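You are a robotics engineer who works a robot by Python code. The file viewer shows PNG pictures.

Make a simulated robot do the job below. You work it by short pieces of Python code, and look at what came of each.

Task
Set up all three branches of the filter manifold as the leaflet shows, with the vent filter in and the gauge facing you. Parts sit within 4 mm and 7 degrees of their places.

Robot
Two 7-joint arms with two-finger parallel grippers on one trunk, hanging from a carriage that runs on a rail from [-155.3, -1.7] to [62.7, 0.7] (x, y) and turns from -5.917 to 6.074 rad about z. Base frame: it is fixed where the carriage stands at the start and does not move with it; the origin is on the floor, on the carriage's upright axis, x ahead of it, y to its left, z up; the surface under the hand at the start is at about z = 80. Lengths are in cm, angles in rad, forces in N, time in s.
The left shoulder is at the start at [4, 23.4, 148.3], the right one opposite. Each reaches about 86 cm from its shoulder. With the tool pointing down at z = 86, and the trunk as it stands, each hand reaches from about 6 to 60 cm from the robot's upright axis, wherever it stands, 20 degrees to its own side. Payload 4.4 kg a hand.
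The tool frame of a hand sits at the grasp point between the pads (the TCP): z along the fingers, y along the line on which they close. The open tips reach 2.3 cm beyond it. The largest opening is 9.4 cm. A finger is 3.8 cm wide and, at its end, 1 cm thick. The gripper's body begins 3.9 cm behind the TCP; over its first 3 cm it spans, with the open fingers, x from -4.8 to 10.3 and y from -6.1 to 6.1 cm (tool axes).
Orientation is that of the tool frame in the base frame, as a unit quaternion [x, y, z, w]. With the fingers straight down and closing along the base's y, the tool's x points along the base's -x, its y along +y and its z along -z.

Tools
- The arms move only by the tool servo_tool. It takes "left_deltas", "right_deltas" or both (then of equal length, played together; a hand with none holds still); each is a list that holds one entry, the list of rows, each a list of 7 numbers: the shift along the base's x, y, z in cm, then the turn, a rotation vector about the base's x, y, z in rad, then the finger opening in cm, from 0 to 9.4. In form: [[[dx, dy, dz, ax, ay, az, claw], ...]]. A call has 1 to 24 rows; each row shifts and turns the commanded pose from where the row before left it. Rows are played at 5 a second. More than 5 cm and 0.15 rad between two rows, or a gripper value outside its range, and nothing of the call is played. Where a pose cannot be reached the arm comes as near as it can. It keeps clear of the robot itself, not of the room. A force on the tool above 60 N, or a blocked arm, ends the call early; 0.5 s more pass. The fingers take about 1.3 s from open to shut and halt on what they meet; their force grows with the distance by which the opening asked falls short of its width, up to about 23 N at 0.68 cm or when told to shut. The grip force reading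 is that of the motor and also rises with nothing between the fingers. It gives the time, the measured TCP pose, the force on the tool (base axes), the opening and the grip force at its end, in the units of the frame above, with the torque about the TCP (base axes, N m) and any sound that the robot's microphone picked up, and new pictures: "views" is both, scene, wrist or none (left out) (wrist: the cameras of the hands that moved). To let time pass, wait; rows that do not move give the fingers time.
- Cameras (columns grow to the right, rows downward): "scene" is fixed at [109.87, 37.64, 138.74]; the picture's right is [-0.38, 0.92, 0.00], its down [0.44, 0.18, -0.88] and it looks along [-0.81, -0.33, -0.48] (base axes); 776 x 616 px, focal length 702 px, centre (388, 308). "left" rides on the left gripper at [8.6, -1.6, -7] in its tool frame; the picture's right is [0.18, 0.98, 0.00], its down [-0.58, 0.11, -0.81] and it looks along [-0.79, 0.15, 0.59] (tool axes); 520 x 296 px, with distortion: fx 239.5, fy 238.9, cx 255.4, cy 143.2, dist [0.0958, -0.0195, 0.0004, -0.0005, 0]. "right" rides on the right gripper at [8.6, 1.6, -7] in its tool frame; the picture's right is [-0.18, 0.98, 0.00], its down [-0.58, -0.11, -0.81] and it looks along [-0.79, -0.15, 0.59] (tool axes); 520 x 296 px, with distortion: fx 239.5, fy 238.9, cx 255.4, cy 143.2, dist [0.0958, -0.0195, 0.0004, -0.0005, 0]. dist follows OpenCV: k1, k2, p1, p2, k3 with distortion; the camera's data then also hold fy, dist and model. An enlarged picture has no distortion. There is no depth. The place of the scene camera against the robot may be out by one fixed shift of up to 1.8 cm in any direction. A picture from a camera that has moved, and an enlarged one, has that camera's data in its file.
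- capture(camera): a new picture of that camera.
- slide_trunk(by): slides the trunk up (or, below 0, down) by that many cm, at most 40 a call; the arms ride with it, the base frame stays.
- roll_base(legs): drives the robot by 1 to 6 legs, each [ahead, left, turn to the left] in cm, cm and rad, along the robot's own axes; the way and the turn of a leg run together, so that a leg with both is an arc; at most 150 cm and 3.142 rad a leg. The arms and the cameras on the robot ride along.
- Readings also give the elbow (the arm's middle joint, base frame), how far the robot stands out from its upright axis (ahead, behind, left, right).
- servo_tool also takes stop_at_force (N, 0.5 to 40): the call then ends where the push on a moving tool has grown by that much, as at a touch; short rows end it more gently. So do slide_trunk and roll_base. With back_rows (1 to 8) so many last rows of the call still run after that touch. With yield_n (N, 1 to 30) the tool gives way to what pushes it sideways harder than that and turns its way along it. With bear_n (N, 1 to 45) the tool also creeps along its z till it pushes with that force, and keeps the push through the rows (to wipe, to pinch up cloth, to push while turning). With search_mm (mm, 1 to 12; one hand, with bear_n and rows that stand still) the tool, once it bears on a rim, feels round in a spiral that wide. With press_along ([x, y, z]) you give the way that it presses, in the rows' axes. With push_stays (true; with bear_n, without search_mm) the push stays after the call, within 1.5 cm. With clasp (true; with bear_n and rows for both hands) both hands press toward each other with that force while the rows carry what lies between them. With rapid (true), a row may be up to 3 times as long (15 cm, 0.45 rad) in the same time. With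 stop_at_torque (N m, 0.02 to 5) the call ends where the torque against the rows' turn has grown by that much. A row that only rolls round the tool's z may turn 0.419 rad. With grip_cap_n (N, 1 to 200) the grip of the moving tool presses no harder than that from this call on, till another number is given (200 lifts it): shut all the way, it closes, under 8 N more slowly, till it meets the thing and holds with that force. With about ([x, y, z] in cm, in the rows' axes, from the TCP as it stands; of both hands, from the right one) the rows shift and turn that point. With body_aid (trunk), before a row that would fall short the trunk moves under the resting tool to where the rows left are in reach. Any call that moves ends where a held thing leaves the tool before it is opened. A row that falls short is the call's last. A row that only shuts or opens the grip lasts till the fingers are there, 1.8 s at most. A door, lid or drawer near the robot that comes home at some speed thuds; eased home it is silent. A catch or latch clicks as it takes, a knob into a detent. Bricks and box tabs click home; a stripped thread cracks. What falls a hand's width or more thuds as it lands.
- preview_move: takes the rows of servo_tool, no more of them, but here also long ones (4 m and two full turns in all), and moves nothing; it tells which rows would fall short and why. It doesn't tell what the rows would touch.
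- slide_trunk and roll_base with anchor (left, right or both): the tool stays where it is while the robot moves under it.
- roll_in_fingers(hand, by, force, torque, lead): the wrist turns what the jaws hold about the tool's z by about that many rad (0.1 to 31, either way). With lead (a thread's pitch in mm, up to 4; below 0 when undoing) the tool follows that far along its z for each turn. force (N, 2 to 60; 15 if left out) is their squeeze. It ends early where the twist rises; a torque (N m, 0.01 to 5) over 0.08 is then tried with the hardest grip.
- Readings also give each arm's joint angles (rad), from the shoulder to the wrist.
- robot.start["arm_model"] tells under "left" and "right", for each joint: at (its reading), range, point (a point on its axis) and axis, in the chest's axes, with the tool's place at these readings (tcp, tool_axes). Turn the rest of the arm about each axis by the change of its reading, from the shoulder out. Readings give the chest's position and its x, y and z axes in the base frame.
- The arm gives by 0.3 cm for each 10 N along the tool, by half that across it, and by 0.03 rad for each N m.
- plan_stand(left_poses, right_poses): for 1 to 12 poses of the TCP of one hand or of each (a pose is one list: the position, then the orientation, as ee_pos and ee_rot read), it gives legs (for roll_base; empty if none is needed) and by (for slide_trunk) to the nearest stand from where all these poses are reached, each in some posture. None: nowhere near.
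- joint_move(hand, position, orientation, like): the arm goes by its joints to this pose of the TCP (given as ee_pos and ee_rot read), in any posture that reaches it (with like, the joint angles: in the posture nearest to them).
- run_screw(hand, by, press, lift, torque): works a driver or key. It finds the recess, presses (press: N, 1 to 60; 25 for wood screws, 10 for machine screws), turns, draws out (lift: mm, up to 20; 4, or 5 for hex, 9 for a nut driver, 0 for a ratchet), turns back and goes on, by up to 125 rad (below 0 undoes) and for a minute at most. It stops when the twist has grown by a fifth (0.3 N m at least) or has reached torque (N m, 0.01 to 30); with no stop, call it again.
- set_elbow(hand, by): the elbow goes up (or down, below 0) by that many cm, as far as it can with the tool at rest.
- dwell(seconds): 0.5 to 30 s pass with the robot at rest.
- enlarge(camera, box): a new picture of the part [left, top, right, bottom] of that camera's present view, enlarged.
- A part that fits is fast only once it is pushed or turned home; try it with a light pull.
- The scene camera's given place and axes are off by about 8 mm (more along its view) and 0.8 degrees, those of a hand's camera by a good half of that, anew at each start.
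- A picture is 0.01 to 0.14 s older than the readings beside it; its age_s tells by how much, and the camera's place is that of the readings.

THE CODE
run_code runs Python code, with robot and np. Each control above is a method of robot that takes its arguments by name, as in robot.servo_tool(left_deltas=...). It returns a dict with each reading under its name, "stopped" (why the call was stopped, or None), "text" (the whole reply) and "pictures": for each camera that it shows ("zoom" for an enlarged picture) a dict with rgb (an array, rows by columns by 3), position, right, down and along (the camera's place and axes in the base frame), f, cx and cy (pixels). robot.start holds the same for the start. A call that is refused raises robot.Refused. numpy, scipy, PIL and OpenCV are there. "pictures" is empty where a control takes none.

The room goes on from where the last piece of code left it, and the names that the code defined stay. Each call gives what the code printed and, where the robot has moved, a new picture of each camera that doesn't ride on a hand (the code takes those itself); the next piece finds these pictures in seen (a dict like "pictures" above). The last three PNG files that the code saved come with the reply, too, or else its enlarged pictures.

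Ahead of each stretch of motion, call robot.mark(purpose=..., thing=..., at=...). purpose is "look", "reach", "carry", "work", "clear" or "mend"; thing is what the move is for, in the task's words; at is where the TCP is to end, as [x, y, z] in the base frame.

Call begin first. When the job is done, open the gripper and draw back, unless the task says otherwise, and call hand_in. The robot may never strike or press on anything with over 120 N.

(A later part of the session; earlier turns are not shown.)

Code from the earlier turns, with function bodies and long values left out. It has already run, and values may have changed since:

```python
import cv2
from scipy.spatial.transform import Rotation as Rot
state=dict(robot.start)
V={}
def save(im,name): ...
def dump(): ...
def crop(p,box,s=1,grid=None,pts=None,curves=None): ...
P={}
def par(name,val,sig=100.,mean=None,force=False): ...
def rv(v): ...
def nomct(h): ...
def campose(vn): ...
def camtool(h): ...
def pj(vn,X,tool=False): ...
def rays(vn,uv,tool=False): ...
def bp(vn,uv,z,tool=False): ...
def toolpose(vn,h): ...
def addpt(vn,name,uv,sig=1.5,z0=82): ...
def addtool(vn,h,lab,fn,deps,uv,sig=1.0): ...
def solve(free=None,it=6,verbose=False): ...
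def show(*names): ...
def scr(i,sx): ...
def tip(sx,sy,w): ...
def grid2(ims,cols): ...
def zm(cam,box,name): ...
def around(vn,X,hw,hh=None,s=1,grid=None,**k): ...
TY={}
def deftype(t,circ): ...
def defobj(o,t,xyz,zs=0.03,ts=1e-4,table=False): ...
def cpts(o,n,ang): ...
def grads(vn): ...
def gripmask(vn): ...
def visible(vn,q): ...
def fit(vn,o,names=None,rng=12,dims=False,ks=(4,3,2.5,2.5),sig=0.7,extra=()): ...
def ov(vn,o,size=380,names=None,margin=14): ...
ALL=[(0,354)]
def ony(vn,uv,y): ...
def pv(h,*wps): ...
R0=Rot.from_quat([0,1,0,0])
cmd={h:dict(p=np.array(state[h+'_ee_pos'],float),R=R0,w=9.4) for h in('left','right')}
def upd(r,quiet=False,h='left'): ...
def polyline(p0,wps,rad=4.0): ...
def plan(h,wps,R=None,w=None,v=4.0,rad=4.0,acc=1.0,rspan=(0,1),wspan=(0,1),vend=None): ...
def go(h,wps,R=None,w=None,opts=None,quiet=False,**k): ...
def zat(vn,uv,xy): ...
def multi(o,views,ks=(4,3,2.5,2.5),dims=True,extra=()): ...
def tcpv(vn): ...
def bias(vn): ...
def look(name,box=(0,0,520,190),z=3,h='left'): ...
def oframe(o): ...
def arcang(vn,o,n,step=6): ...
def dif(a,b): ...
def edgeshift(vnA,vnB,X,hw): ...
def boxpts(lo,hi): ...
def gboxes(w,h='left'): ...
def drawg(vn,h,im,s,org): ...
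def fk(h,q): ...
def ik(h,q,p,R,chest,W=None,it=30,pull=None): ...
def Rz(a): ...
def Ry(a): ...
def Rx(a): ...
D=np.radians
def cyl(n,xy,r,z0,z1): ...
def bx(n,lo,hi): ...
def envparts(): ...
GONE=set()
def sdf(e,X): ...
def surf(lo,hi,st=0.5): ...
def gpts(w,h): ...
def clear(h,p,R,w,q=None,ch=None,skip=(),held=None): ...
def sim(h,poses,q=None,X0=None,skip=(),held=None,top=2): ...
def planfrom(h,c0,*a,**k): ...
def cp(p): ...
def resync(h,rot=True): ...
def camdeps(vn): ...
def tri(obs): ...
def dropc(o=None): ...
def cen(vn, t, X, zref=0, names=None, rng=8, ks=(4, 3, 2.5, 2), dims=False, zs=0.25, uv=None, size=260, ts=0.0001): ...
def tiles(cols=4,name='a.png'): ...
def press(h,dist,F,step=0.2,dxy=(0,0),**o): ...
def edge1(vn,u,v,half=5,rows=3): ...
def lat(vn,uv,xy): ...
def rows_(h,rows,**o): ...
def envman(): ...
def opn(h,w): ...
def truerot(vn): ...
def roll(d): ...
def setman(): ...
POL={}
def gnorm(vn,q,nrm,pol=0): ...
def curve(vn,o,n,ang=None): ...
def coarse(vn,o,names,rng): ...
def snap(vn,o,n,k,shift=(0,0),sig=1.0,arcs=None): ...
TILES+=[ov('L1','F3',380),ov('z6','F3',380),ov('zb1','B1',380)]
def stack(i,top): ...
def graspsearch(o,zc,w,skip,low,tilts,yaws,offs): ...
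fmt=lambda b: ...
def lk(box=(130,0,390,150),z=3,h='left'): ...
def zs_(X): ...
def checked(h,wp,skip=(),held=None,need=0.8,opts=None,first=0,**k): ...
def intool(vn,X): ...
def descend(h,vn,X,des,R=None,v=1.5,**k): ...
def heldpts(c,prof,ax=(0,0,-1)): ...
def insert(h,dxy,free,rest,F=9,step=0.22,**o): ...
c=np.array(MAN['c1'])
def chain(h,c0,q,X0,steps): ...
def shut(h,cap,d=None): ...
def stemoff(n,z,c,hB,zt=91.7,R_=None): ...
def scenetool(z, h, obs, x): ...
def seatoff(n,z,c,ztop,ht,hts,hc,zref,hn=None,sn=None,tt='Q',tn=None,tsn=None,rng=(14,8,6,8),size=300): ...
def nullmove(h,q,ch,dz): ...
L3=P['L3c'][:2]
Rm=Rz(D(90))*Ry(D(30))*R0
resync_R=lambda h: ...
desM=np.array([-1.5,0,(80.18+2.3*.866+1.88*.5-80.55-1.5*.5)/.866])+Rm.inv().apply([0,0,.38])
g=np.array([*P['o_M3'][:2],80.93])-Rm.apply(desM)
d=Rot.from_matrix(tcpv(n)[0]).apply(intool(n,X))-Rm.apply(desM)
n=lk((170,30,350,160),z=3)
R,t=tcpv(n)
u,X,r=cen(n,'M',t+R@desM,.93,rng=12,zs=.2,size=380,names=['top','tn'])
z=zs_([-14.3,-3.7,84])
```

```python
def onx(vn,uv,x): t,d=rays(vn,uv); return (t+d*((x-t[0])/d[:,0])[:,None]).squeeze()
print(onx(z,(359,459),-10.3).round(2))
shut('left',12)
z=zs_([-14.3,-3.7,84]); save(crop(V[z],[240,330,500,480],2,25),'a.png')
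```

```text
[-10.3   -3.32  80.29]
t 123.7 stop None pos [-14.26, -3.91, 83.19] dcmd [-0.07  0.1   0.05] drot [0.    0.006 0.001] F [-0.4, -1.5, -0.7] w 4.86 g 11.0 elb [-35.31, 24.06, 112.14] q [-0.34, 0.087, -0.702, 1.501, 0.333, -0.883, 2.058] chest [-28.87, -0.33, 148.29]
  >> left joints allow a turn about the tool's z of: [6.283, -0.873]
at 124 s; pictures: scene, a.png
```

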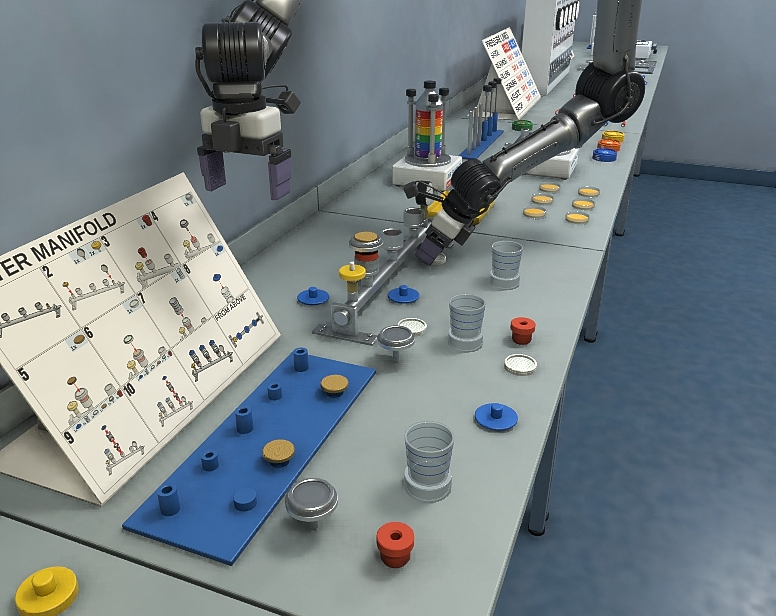

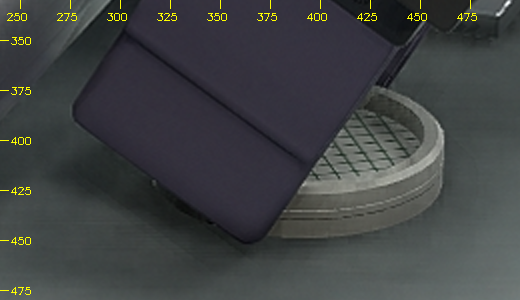

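```python
GONE.add('M3'); envparts(); p=cmd['left']['p']; hM=desM.copy(); upM=Rm.inv().apply([0,0,1.])
pre=np.r_[10.88,-7.47,94.0+1.7+.93]-Rm.apply(hM)
robot.mark(purpose='carry',thing='membrane for branch 1',at=(pre-[0,0,1.7]).round(1).tolist())
checked('left',[p-Rm.apply([0,0,17]),pre+[-2,2,4.5],pre],held=heldpts(hM,[(-.93,2.5),(0,2.5)],upM),skip=('table',),v=3.2,acc=.4,vend=.5,rad=(6,3),need=.6)
n=lk((160,10,360,160),z=3); z=zs_(np.r_[c,95]); save(grid2([V[n]['rgb'],crop(V[z],[240,140,540,460],1.5,25)],2),'a.png')
```

```text
plan 21 rows lim 0.32 2 err 0.0 [(0.64, 'pipe', 'tip-1'), (0.88, 'c3n', 'tip-1'), (1.35, 'stk1b', 'held')]
t 128.1 stop None pos [10.83, -7.73, 98.84] dcmd [-0.05 -0.01  0.03] drot [0.    0.003 0.002] F [-0.1, 0.0, -0.2] w 4.84 g 10.8 elb [-16.24, 18.63, 111.85] q [0.164, -0.079, -0.595, 1.51, 0.466, -1.396, 2.155] chest [-28.97, -0.38, 148.29]
  >> left joints allow a turn about the tool's z of: [6.283, -0.524]
at 128 s; pictures: scene, a.png
```

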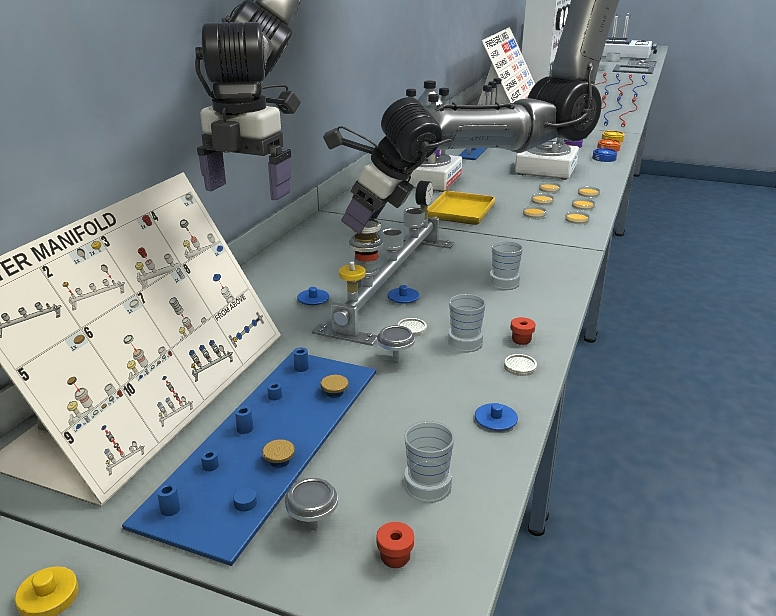

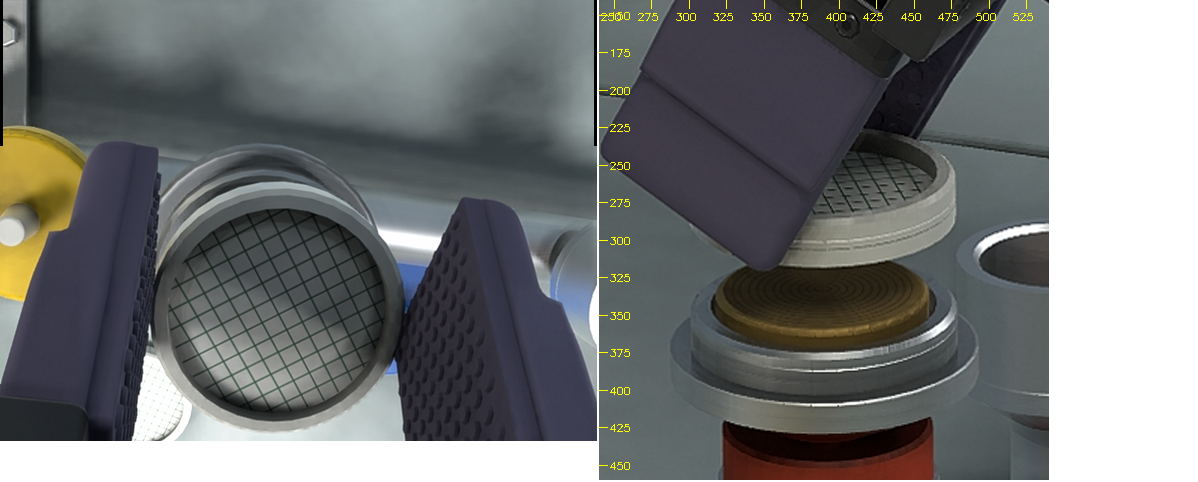

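```python
deftype('MH',{'in':(.955,2.13,ALL),'top':(.87,2.5,[(100,260)]),'bot':(.03,2.5,[(-80,80)])})
deftype('MS',{'in':(.955,2.13,[(110,175)]),'top':(.924,2.43,[(100,170)]),'bot':(.03,2.5,[(-8,82)]),'tn':(.863,2.485,[(0,80)]),'mem':(.568,2.14,[(125,175)])})
TY['MX']={}
for k,t in(('in','MH'),('top','MH'),('bot','MH')): TY['MX']['h'+k]=TY[t][k]; par('c_MX_h'+k,P['c_%s_%s'%(t,k)],.01,force=True)
for k in TY['MS']: TY['MX']['s'+k]=TY['MS'][k]; par('c_MX_s'+k,P['c_MS_'+k],.01,force=True)
HN=['hin','htop','hbot']; SN=['s'+k for k in TY['MS']]
R,t=tcpv(n); u1,Xh,r=cen(n,'MX',t+R@hM,.93,names=HN,rng=10,zs=.15,size=400,ts=.05); print(Xh.round(2),r,oframe('tmp')[0][:,2].round(3),intool(n,Xh).round(2))
u4,X4,r=cen(z,'MX',Xh,.93,names=SN,rng=10,zs=.05,size=400,ts=.05); print(X4.round(2),r,oframe('tmp')[0][:,2].round(3))
TY['Q']['flb']=[(-65,65)]
u2,Xc,r=cen(n,'Q',[10.88,-7.47,93.98],0,names=['flb'],rng=10,zs=.03,size=400); print(Xc.round(2),r); TY['Q']['flb']=[(-80,80)]
print(tri([(n,u1),(z,u4)]), tri([(n,u2),(z,pj('z42',bp('z42',(390.5,332.5),94.3)-[0,0,.3])[0]+[0,0])]) if False else '')
print('frit',zat(z,(390.5,333),(10.88,-7.47)),lat(z,(390.5,333),(10.88,-7.47)))
tiles(3)
```

```text
[10.71 -7.47 96.28] [0.66, 0.53, 0.48] [ 0.005 -0.019  1.   ] [-1.44  0.01  2.05]
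[10.02 -7.87 96.28] [0.41, 0.41, 0.41, 0.52, 0.63] [-0.001  0.006  1.   ]
[10.78 -7.36 93.98] [0.78]
(array([10.7484194 , -7.55706491, 96.58008306]), [array([0.3, 0.7]), array([-0.3,  0.2])]) 
frit [10.88 -7.46 94.3 ] 0.009728772937212577
at 128 s; pictures: a.png
```

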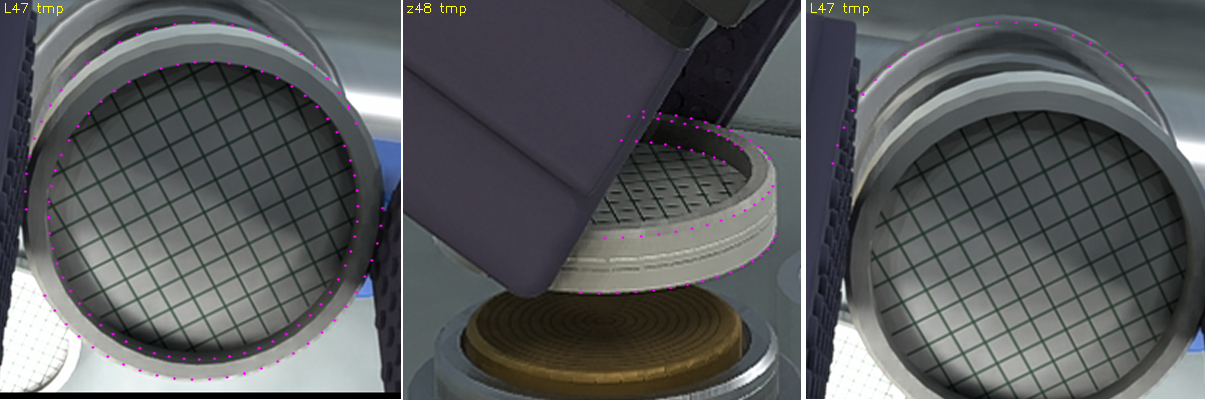

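```python
TY['Q']['flb']=[(-55,55)]
u2,Xc,r=cen(n,'Q',[10.72,-7.58,93.98],0,names=['flb'],rng=3,zs=.03,size=500,ks=(4,3,2)); print(Xc.round(2),r); TY['Q']['flb']=[(-80,80)]
print('nipple',bp(n,(14,229),91.98).round(2), P['pVc'].round(2))
TILES.append(crop(V[n],[0,120,400,320],2,25)); tiles()
```

```text
[10.73 -7.45 93.98] [0.74]
nipple [16.68 -7.45 91.98] [16.84 -7.43 88.52]
at 128 s; pictures: a.png
```

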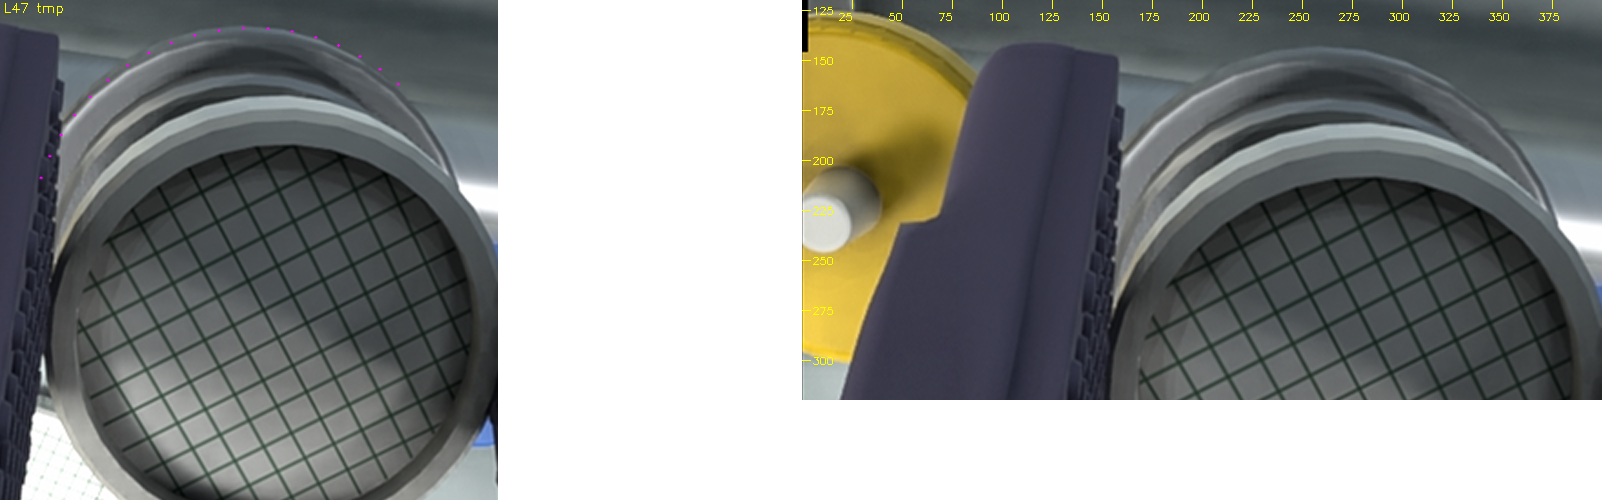

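```python
insert('left',(-0.03,0.06),1.0,1.2,F=4,step=0.1)
n=lk((160,10,360,160),z=3); z=zs_(np.r_[c,95]); save(grid2([V[n]['rgb'],crop(V[z],[260,220,520,460],2,25)],2),'a.png')
u4,X4,r=cen(z,'MX',[10.88,-7.47,94.95],.93,names=SN,rng=8,zs=.01,size=400,ts=.05); print(zat(z,u4,(10.88,-7.47)),lat(z,u4,(10.88,-7.47)),r,oframe('tmp')[0][:,2].round(3)); TILES.clear()
```

```text
t 130.9 stop stopped in row 12 (left hand): the force on the tool changed by as much as was asked; the commanded pose now lies on the row's line, as far along as the tool got pos [10.72, -7.5, 97.24] dcmd [-0.13  0.16  0.63] drot [0.001 0.006 0.004] F [-0.3, 0.3, -0.8] w 4.84 g 10.5 elb [-16.35, 18.77, 112.08] q [0.169, -0.068, -0.606, 1.466, 0.48, -1.354, 2.143] chest [-28.97, -0.37, 148.27]
  >> left joints allow a turn about the tool's z of: [6.283, -0.524]
  >> stopped in row 12 (left hand): the force on the tool changed by as much as was asked; the commanded pose now lies on the row's line, as far along as the tool got
went down 1.6 T [-0.01, 0.02, 0.0]
[10.86 -7.42 95.11] 0.04931190161023312 [0.51, 0.47, 0.91, 0.82, 0.53] [ 0.003 -0.03   1.   ]
at 131 s; pictures: scene, a.png
```

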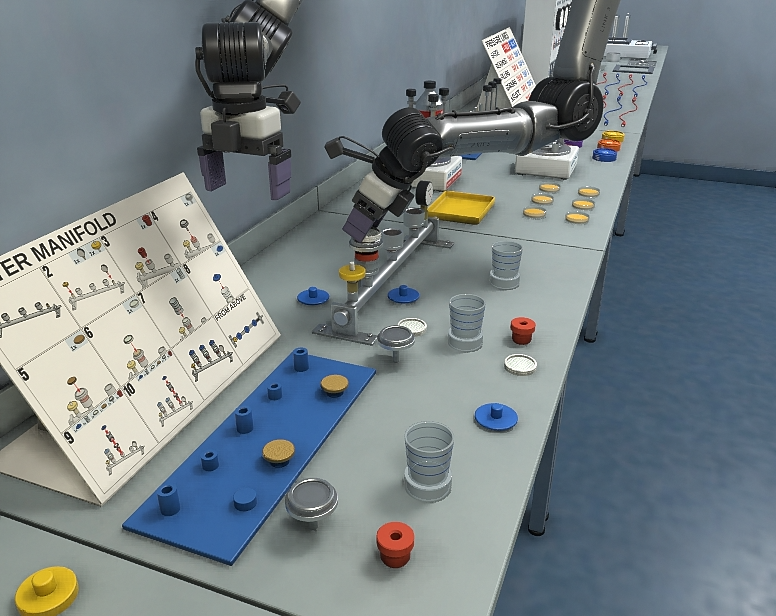

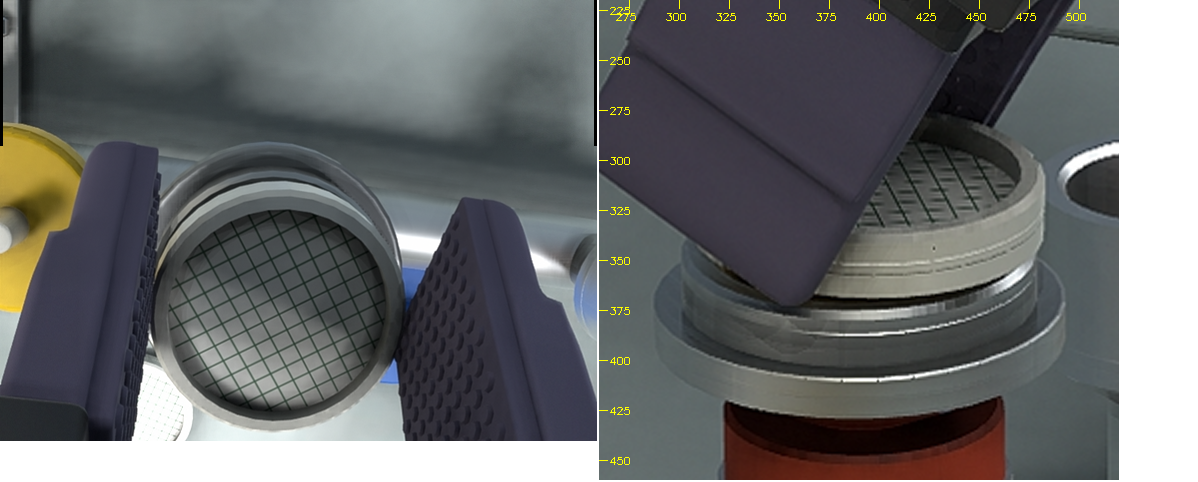

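```python
a=edge1(z,483,325,4); b=edge1(z,479,362,3,1); bl=edge1(z,302,357,4); fl,fr=edge1(z,288,372,4),edge1(z,493,375,4)
cc=(10.88,-7.47); print([round(lat(z,(u,v),cc),3) for u,v in((a,325),(b,362),(bl,357),(fl,372),(fr,375))])
R,t=tcpv(n); u1,Xh,r=cen(n,'MX',t+R@np.array([-1.36,0,1.76]),.93,names=HN,rng=6,zs=.03,size=400); print(Xh.round(2),r)
TY['Q']['flb']=[(-45,75)]
u2,Xc,r=cen(n,'Q',Xh-[0,0.05,1.1],0,names=['flb'],rng=6,zs=.03,size=400,ks=(4,3,2)); print(Xc.round(2),r); TY['Q']['flb']=[(-80,80)]
TILES.append(crop(V[z],[400,300,500,400],4,25)); tiles()
```

```text
[np.float64(2.579), np.float64(2.486), np.float64(-2.518), np.float64(-2.913), np.float64(2.76)]
[10.72 -7.35 94.94] [0.63, 0.73, 0.61]
[10.8  -7.48 93.84] [0.49]
at 131 s; pictures: a.png
```

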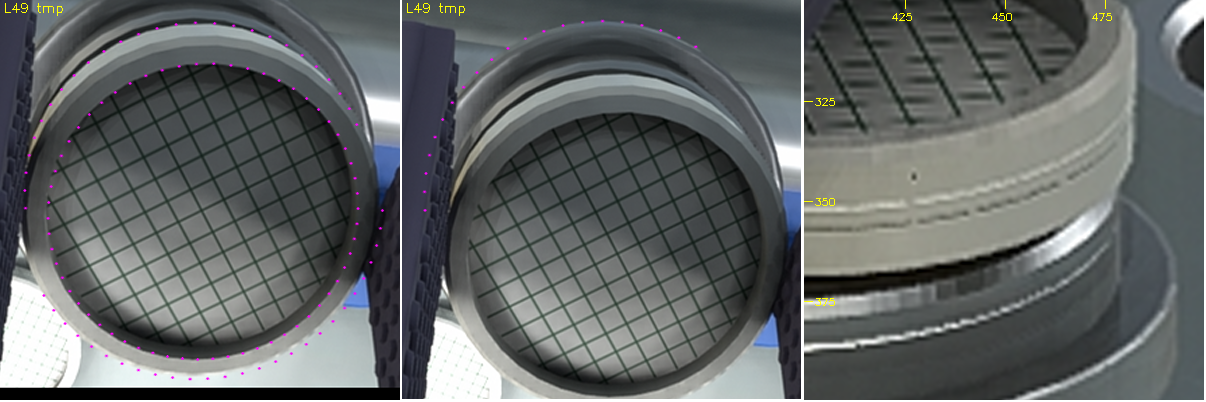

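```python
rows_('left',[[0.05,-0.09,0.02],[0,0,-0.05]]+[[0,0,-0.08]]*7,stop_at_force=5)
n=lk((160,10,360,160),z=3); z=zs_(np.r_[c,95]); save(grid2([V[n]['rgb'],crop(V[z],[280,260,510,440],2.5,25)],2),'a.png')
u4,X4,r=cen(z,'MX',[10.88,-7.47,94.95],.93,names=SN,rng=8,zs=.01,size=400,ts=.05); print(zat(z,u4,(10.88,-7.47)),lat(z,u4,(10.88,-7.47)),r,oframe('tmp')[0][:,2].round(3)); TILES.clear()
```

```text
t 133.0 stop stopped in row 8 (left hand): the force on the tool changed by as much as was asked; the commanded pose now lies on the row's line, as far along as the tool got pos [10.73, -7.75, 97.14] dcmd [-0.04 -0.16  0.49] drot [0.001 0.006 0.004] F [0.3, 0.8, 0.4] w 4.84 g 10.7 elb [-16.35, 18.77, 112.08] q [0.168, -0.07, -0.606, 1.461, 0.478, -1.349, 2.142] chest [-28.96, -0.37, 148.28]
  >> left joints allow a turn about the tool's z of: [6.283, -0.524]
  >> stopped in row 8 (left hand): the force on the tool changed by as much as was asked; the commanded pose now lies on the row's line, as far along as the tool got
went down 0.1 T [0.01, 0.0, -0.01]
[10.84 -7.39 94.96] 0.08841078409090426 [0.47, 0.28, 0.76, 0.49, 0.62] [-0.011  0.001  1.   ]
at 133 s; pictures: scene, a.png
```

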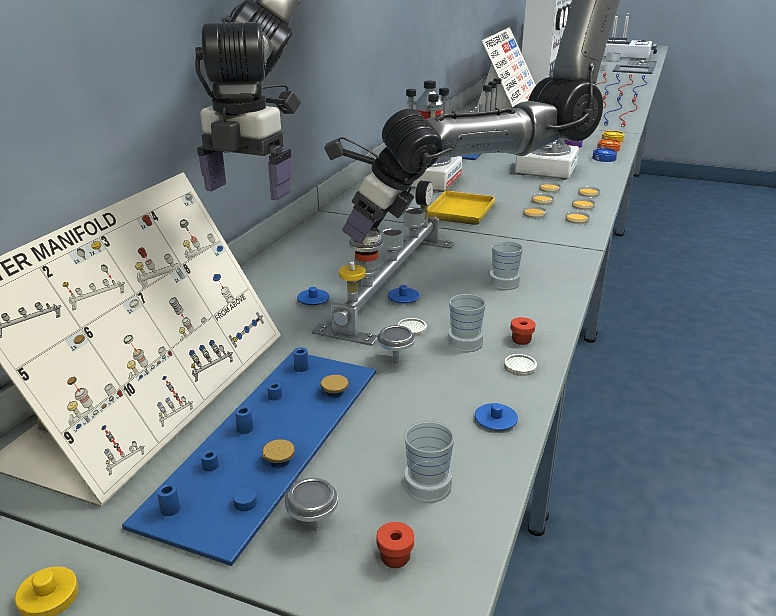

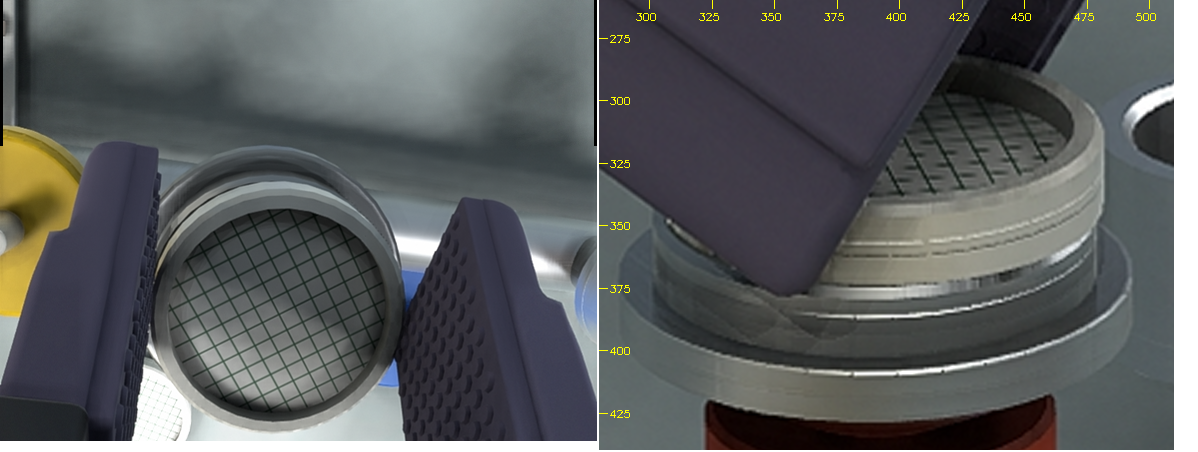

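```python
stack(1,94.97); resync('left'); p=cmd['left']['p']; U=P['o_U2'][:2]+[0.15,0.08]
robot.mark(purpose='clear',thing='membrane for branch 1',at=(p+[0,1,4]).round(1).tolist())
opn('left',6.2)
robot.mark(purpose='reach',thing='funnel for branch 1',at=[U[0],U[1],87.3])
checked('left',[p+[0,1.5,5.5],(U[0],U[1],101),(U[0],U[1],93.5)],R=R0,w=8.4,wspan=(.2,1),v=2.8,acc=.6,vend=.6,rad=(3,4),need=-.4,rspan=(.12,.85))
n=lk((160,0,360,130)); u,X,r=cen(n,'U',[*U,87.42],7.41,names=['top','tin'],rng=14,zs=.1,size=450); print(X.round(2),r,intool(n,X).round(2),bias(n).round(2))
z=zs_(np.r_[c,95]); TILES.append(crop(V[z],[280,260,510,440],2.5,25)); tiles()
```

```text
t 133.8 stop None pos [10.72, -7.76, 97.14] dcmd [-0.01 -0.01  0.  ] drot [0. 0. 0.] F [0.6, 0.2, 0.4] w 6.25 g 0.1 elb [-16.35, 18.77, 112.08] q [0.169, -0.07, -0.606, 1.459, 0.478, -1.349, 2.142] chest [-28.97, -0.37, 148.28]
  >> left joints allow a turn about the tool's z of: [6.283, -0.524]
plan 20 rows lim 0.33 2 err 0.0 [(0.02, 'stk1b', 'tip-1'), (2.84, 'stk1', 'tip-1'), (2.9, 'Vn', 'tip-1')]
t 138.1 stop None pos [14.87, 11.93, 93.45] dcmd [-0.05  0.16 -0.05] drot [ 0.004  0.004 -0.006] F [0.4, 0.6, 0.4] w 8.43 g 0.0 elb [-7.83, 34.44, 116.96] q [0.463, 0.368, -1.016, 1.443, 0.59, -1.433, 0.831] chest [-28.97, -0.37, 148.26]
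  >> left joints allow a turn about the tool's z of: [4.363, -2.793]
[14.89 11.92 87.44] [0.52, 0.48] [-0.04 -0.14  6.09] [-0.04  0.26  0.03]
at 138 s; pictures: scene, a.png
```

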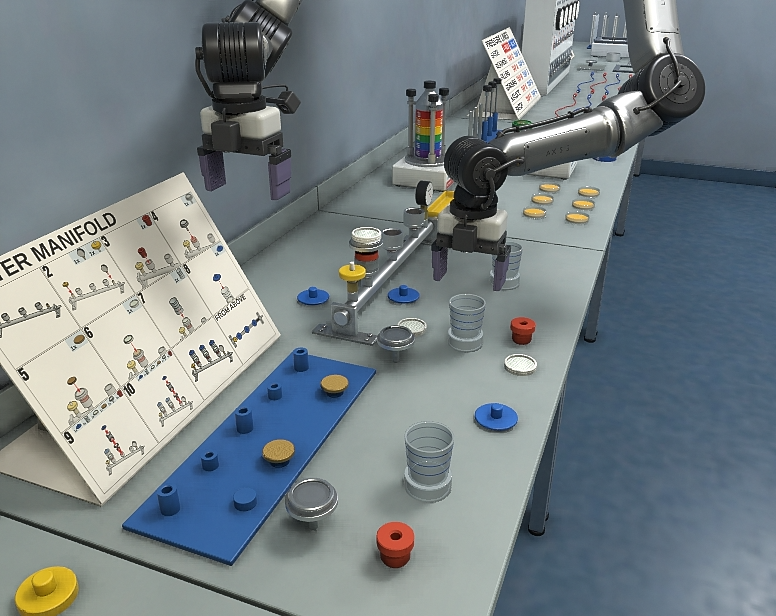

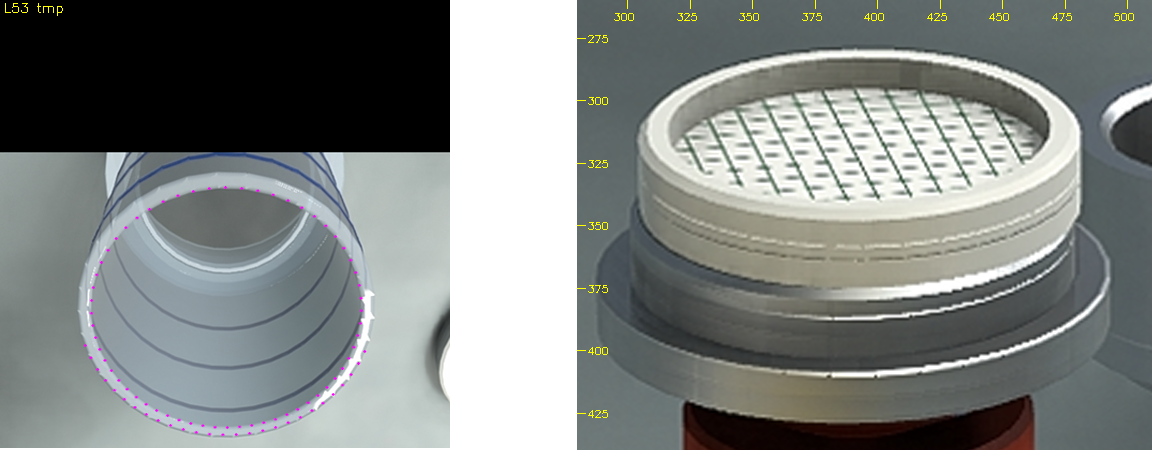

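```python
descend('left',n,X,[0,0,-0.1],v=1.2)
shut('left',14); GONE.add('U2'); envparts()
n=lk((160,0,360,160)); R,t=tcpv(n); save(V[n],'b.png')
u,X,r=cen(n,'U',t+R@[0,0,-.1],7.41,rng=8,zs=.1,size=480,ts=.03); hU=intool(n,X); print(r,hU.round(2),(R.T@oframe('tmp')[0][:,2]).round(3)); tiles()
```

```text
descend by [ 0.01 -0.11 -6.19]
t 140.2 stop None pos [14.81, 11.73, 87.26] dcmd [-0.12  0.07 -0.05] drot [ 0.004  0.004 -0.006] F [-0.4, -0.3, -0.1] w 8.43 g 0.0 elb [-7.68, 31.66, 116.12] q [0.454, 0.298, -1.049, 1.213, 0.569, -1.264, 0.773] chest [-28.98, -0.37, 148.26]
  >> left joints allow a turn about the tool's z of: [4.189, -2.793]
t 141.9 stop None pos [14.81, 11.74, 87.26] dcmd [-0.12  0.08 -0.05] drot [ 0.004  0.004 -0.006] F [0.0, 0.1, -0.9] w 5.69 g 12.6 elb [-7.68, 31.66, 116.12] q [0.454, 0.298, -1.049, 1.213, 0.569, -1.264, 0.773] chest [-28.97, -0.37, 148.26]
  >> left joints allow a turn about the tool's z of: [4.189, -2.793]
[0.44, 0.65, 0.68, 0.77] [ 0.   -0.   -0.12] [ 0.009  0.003 -1.   ]
at 142 s; pictures: scene, b.png, a.png
```

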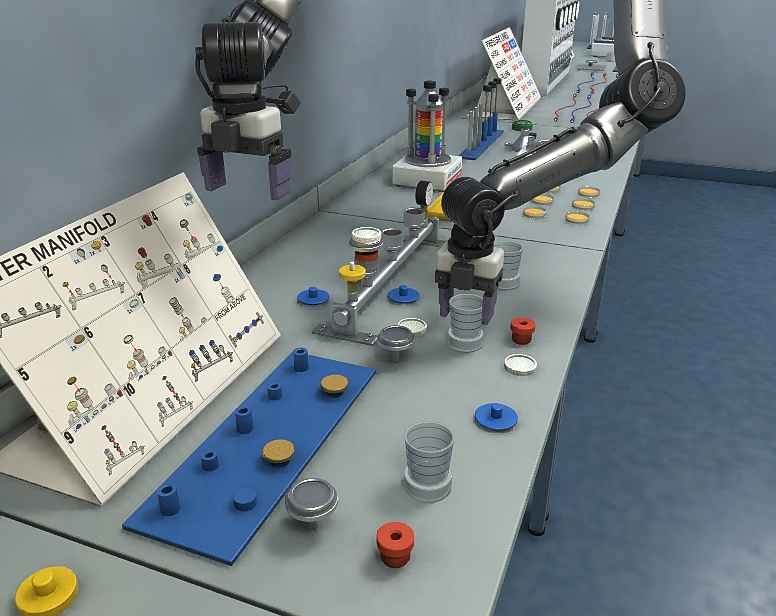

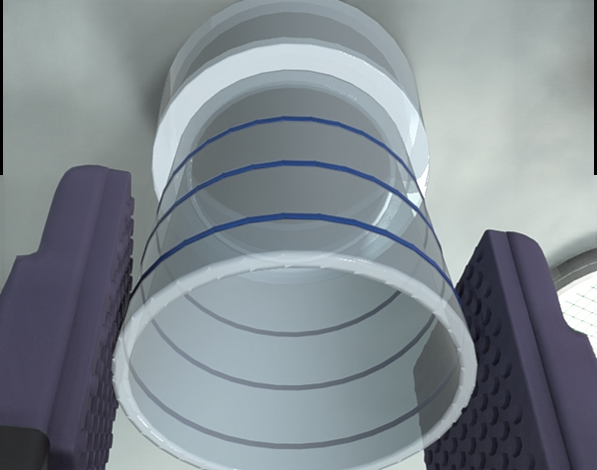

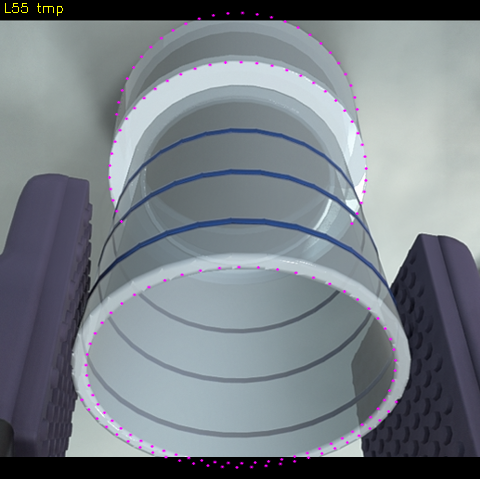

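```python
c=np.array([10.86,-7.43]); pre=np.r_[c,94.96+1.0+7.41]-R0.apply(hU); p=cmd['left']['p']
robot.mark(purpose='carry',thing='funnel for branch 1',at=[c[0],c[1],100.6])
checked('left',[(p[0],p[1],105),(pre[0],pre[1],105.3),pre],held=heldpts(hU,[(-7.41,2.9)]),skip=('table',),v=3.2,acc=.7,vend=.4,rad=(8,3))
n=lk((160,0,360,160)); z=zs_(np.r_[c,96]); save(grid2([V[n]['rgb'],crop(V[z],[260,180,520,460],1.7,25)],2),'a.png')
```

```text
plan 17 rows lim 0.23 6 err 0.0 [(0.99, 'stk1b', 'held'), (4.07, 'M2', 'held'), (4.25, 'stk1', 'held')]
t 145.8 stop None pos [10.77, -7.37, 103.3] dcmd [-0.09  0.06  0.05] drot [-0.004  0.002 -0.006] F [0.2, 0.4, -0.8] w 5.69 g 12.5 elb [-4.36, 21.79, 116.79] q [0.55, 0.028, -1.124, 1.511, 0.513, -1.724, 1.127] chest [-28.97, -0.37, 148.33]
  >> left joints allow a turn about the tool's z of: [4.712, -1.571]
at 146 s; pictures: scene, a.png
```

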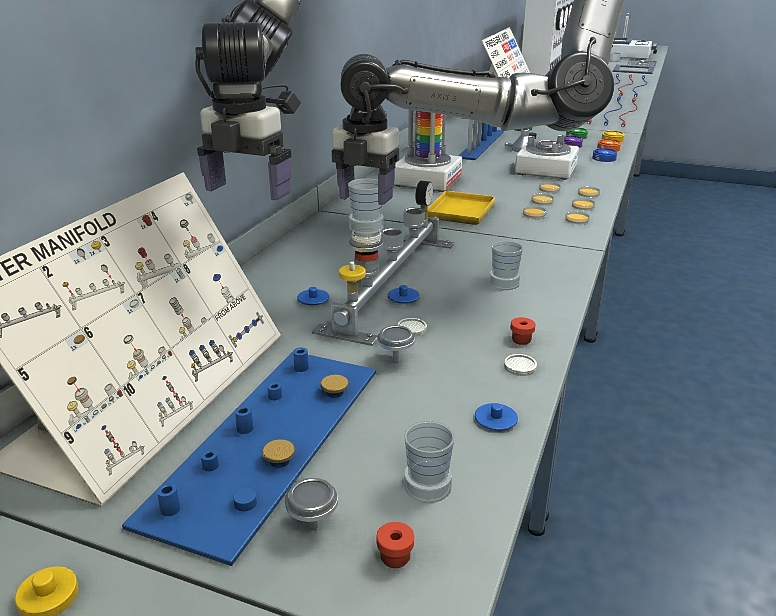

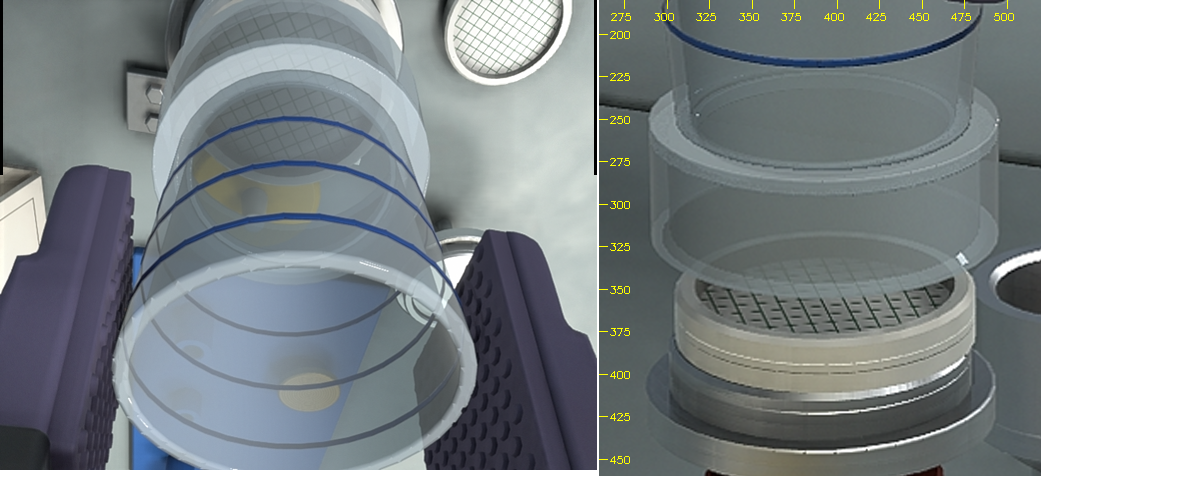

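```python
def sides(z,c,*specs):
    out=[]
    for X,r in specs:
        X=np.array(X,float); t=campose(z)[1]; d=(X-t)[:2]; d/=np.linalg.norm(d); nr=np.r_[d[1],-d[0],0]; nr*=np.sign(nr[1]); l=[]
        for s in(-1,1):
            u,v=pj(z,X+s*r*nr)[0]; l.append(lat(z,(edge1(z,u,v,5,2),v),c))
        out.append((round(float(l[0]+l[1])/2,3),round(float(l[1]-l[0])/2,3)))
    return out
print('scene centre,radius: skirt, ring, base ring, flange',sides(z,c,([*c,96.9],2.85),([*c,94.5],2.5),([*c,93.6],2.5),([*c,92.95],2.9)))
R,t=tcpv(n); u1,Xh,r=cen(n,'U',t+R@hU,7.41,rng=5,zs=.05,size=400,ts=.03); Xb=oframe('tmp')[1].copy(); ub=pj(n,Xb+[0,0,1.93])[0]; print('funnel top',Xh.round(2),'bottom',Xb.round(2),r)
deftype('MT',{'in':(0.0,2.13,[(130,230)]),'mem':(-.39,2.14,[(130,230)]),'top':(-.07,2.5,[(50,85),(275,310)])}); POL.update({('MT','in'):1})
u2,Xc,r=cen(n,'MT',[*c,94.95],0,rng=8,zs=.03,size=400); print('ring',Xc.round(2),r)
u3,X3,r=cen(n,'M',[*P['o_M2'][:2],80.93],.93,rng=10,zs=.03,size=400,names=['top','in','mem']); print('M2',X3.round(2),P['o_M2'][:2].round(2),r,'F3',bp(n,(309,392),82.68).round(2),P['F3c'].round(2))
us,Xs,r=cen(z,'U',Xb+[0,0,1.93],1.93,names=['bot','sk'],rng=8,zs=.03,size=400); print(tri([(n,ub),(z,us)]))
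tiles()
```

```text
scene centre,radius: skirt, ring, base ring, flange [(0.047, 2.838), (0.025, 2.479), (-0.063, 2.5), (-0.057, 2.853)]
funnel top [ 10.83  -7.27 103.42] bottom [10.91 -7.32 96.01] [0.84, 0.74, 0.73, 0.71]
ring [10.72 -7.44 94.96] [0.51, 0.82, 0.73]
M2 [14.13  2.15 80.93] [14.17  2.19] [0.3, 0.24, 0.25] F3 [36.59 -1.22 82.68] [36.77 -1.18 82.63]
(array([10.95240189, -7.31613045, 97.87997882]), [array([-0.1,  0. ]), array([0.2, 0. ])])
at 146 s; pictures: a.png
```

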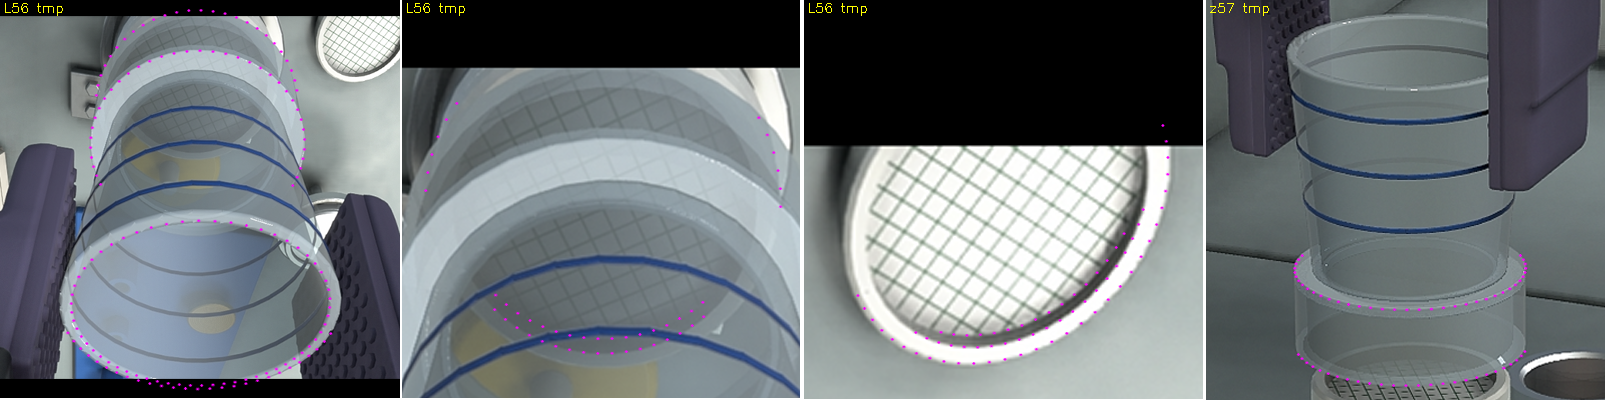

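```python
robot.mark(purpose='work',thing='funnel for branch 1',at=[c[0],c[1],100.6])
insert('left',(-0.16,-0.13),0.7,2.6,F=7,step=0.15)
n=lk((160,0,360,160)); z=zs_(np.r_[c,96]); save(grid2([V[n]['rgb'],crop(V[z],[260,200,520,480],1.7,25)],2),'a.png')
R,t=tcpv(n); u1,Xh,r=cen(n,'U',t+R@hU,7.41,rng=5,zs=.1,size=400,ts=.03); print(intool(n,Xh).round(2),(R.T@oframe('tmp')[0][:,2]).round(3)); TILES.clear()
```

```text
t 150.3 stop stopped in row 20 (left hand): the force on the tool changed by as much as was asked; the commanded pose now lies on the row's line, as far along as the tool got pos [10.81, -7.4, 100.56] dcmd [0.11 0.16 0.61] drot [-0.004  0.004 -0.004] F [0.0, 1.1, 0.8] w 5.69 g 12.5 elb [-4.93, 21.27, 116.73] q [0.529, 0.017, -1.136, 1.442, 0.489, -1.656, 1.108] chest [-28.96, -0.37, 148.32]
  >> left joints allow a turn about the tool's z of: [4.538, -1.396]
  >> heard: snap
  >> stopped in row 20 (left hand): the force on the tool changed by as much as was asked; the commanded pose now lies on the row's line, as far along as the tool got
went down 2.74 T [0.04, -0.01, -0.05]
[ 0.03 -0.02 -0.18] [ 0.01  -0.008 -1.   ]
at 150 s; pictures: scene, a.png
```

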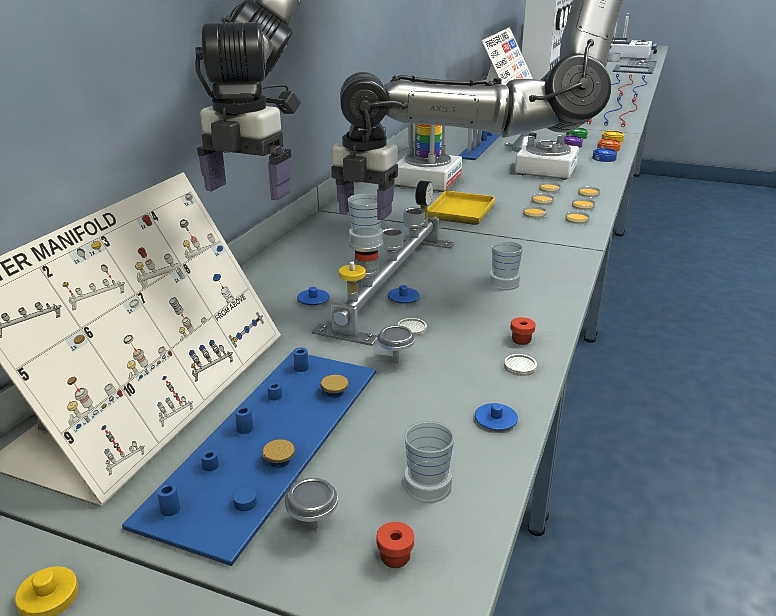

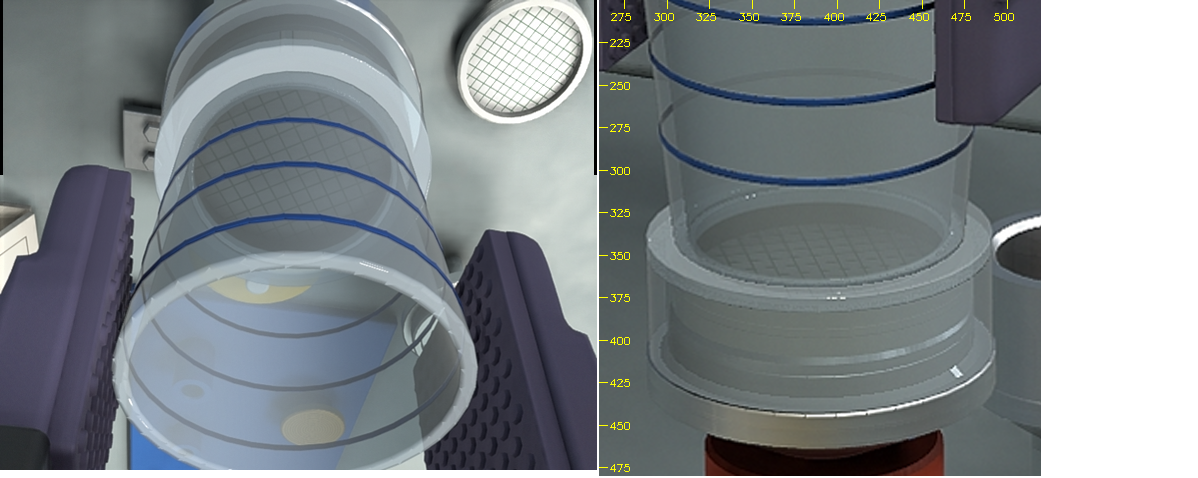

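```python
def rectify(vn,x0,x1,s0,s1,ppc=60):
    a,b=P['lf5'],P['lf2']; ex=np.array([-1,-0.009,0.]); ex/=np.linalg.norm(ex); up=(b-a)-((b-a)@ex)*ex; up/=np.linalg.norm(up)
    src=pj(vn,np.array([a+ex*x+up*s for x,s in((x0,s1),(x1,s1),(x1,s0),(x0,s0))])).astype(np.float32); w,h=int((x1-x0)*ppc),int((s1-s0)*ppc)
    return cv2.warpPerspective(V[vn]['rgb'],cv2.getPerspectiveTransform(src,np.float32([[0,0],[w,0],[w,h],[0,h]])),(w,h),flags=cv2.INTER_CUBIC)
zm('scene',[20,300,160,440],'zl')
save(rectify('zl',1,19,-9,0.2,75),'a.png')
```

```text
at 150 s; pictures: a.png
```

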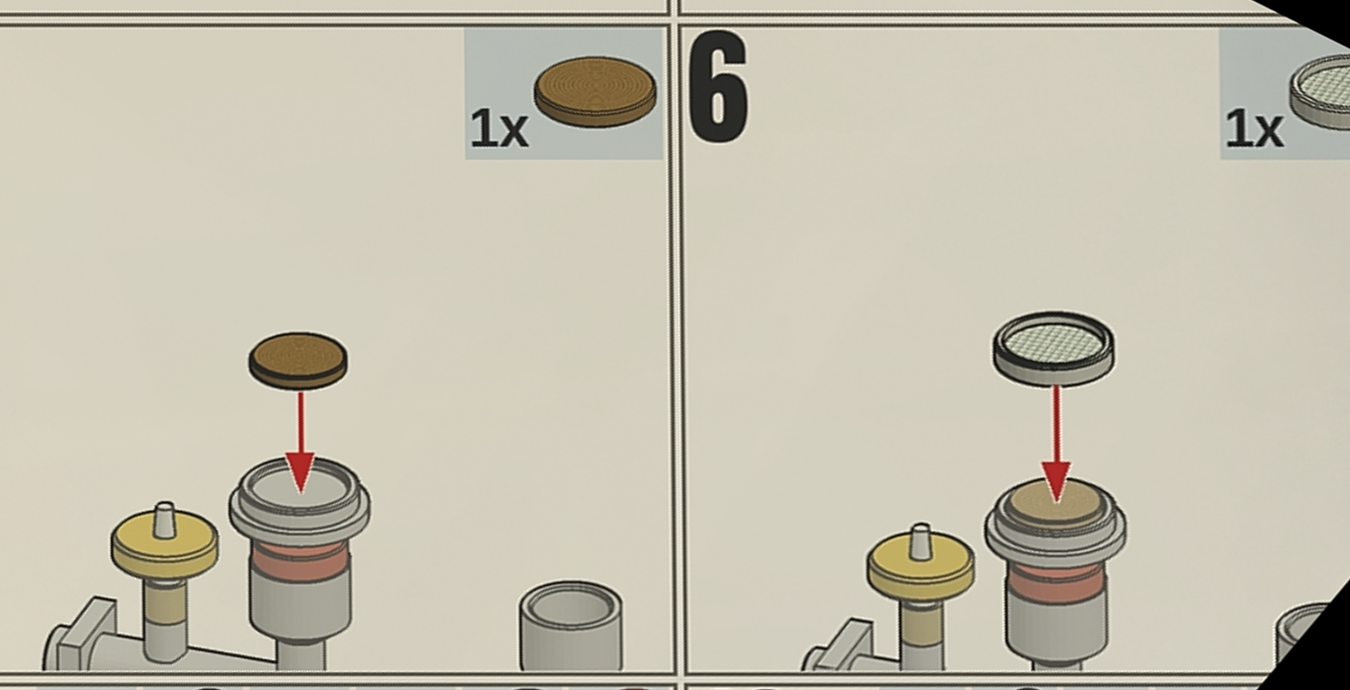

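```python
stack(1,100.7); cmd['left']['p']=np.array(state['left_ee_pos']); p=cmd['left']['p']
robot.mark(purpose='clear',thing='funnel for branch 1',at=[20,17,101])
opn('left',7.4)
checked('left',[p+[0,0,6],(20,17,103),(20,17,99)],w=6.5,wspan=(.4,1),v=3.5,acc=.7,rad=(2.5,4),need=.4)
robot.mark(purpose='reach',thing='lid for branch 1',at=[L3[0],L3[1],83.4])
r=upd(robot.set_elbow(hand='right',by=-3.3),h='right'); print(r['stands out'])
resync('right'); Rl=Ry(D(-10))*R0
desL=np.array([0.25,0,1.9])-Rl.inv().apply([0,0,.0]); 
gl=np.r_[L3,81.55]-Rl.apply([0.2,0,1.85]); print(gl.round(2),clear('right',gl,Rl,3.0,skip=('L3k',))[:3])
wp=[(gl[0]-1,gl[1]-1,101),gl-Rl.apply([0,0,6])]
rows,ps=plan('right',wp,R=Rl,w=3.6,v=3,acc=.7,vend=.5,rad=6); q,i=sim('right',ps,top=4); print(len(ps),q.round(2),i,fk('right',q)[2][3].round(1))
print(robot.preview_move(right_deltas=[rows.tolist()])['text'])
```

```text
t 151.1 stop None pos [10.78, -7.45, 100.45] dcmd [-0.03 -0.05 -0.11] drot [-0.004  0.004 -0.004] F [-0.7, 0.5, 0.6] w 7.39 g 0.0 elb [-5.0, 21.31, 116.88] q [0.527, 0.021, -1.136, 1.445, 0.489, -1.658, 1.108] chest [-28.97, -0.37, 148.33]
  >> left joints allow a turn about the tool's z of: [4.538, -1.396]
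plan 15 rows lim 0.21 6 err 0.0 [(0.67, 'stk1b', 'tip-1'), (7.11, 'stk1', 'tip-1'), (8.34, 'c1', 'tip-1')]
t 154.4 stop None pos [19.92, 16.89, 98.97] dcmd [-0.08 -0.11 -0.03] drot [ 0.004  0.006 -0.004] F [-1.3, -0.2, -0.6] w 6.5 g 0.0 elb [-5.45, 36.96, 119.45] q [0.545, 0.44, -0.922, 1.466, 0.688, -1.518, 0.726] chest [-28.97, -0.38, 148.27]
  >> left joints allow a turn about the tool's z of: [4.014, -2.967]
t 155.6 stop None pos [31.14, -16.4, 109.42] dcmd [-0.12 -0.16 -0.19] drot [-0.     0.002 -0.   ] F [0.1, -0.2, 0.5] w 9.39 g 0.1 elb [0.27, -25.56, 120.14] q [0.644, 0.075, -0.332, 1.237, 0.265, -1.831, 0.297] chest [-28.81, -0.42, 148.38]
[64.7, 9.4, 45.5, 32.0]
[ 10.44 -18.37  83.41] [(0.07, 'L3', 'tip-1'), (0.82, 'table', 'tip-1'), (3.0, 'stk1b', 'white')]
17 [-0.04  0.2  -0.38  1.59  0.11 -1.32  0.39] {'err': np.float64(0.0), 'lim': (np.float64(0.15), 6), 'jump': np.float64(0.09), 'near': [(1.62, 'wall', 'elbow'), (2.99, 'stk1b', 'bar'), (4.29, 'stk1', 'bar'), (4.82, 'L3k', 'tip-1')]} [  5.4 -29.8 -37. ]
every row is in reach
at 156 s; pictures: scene
```

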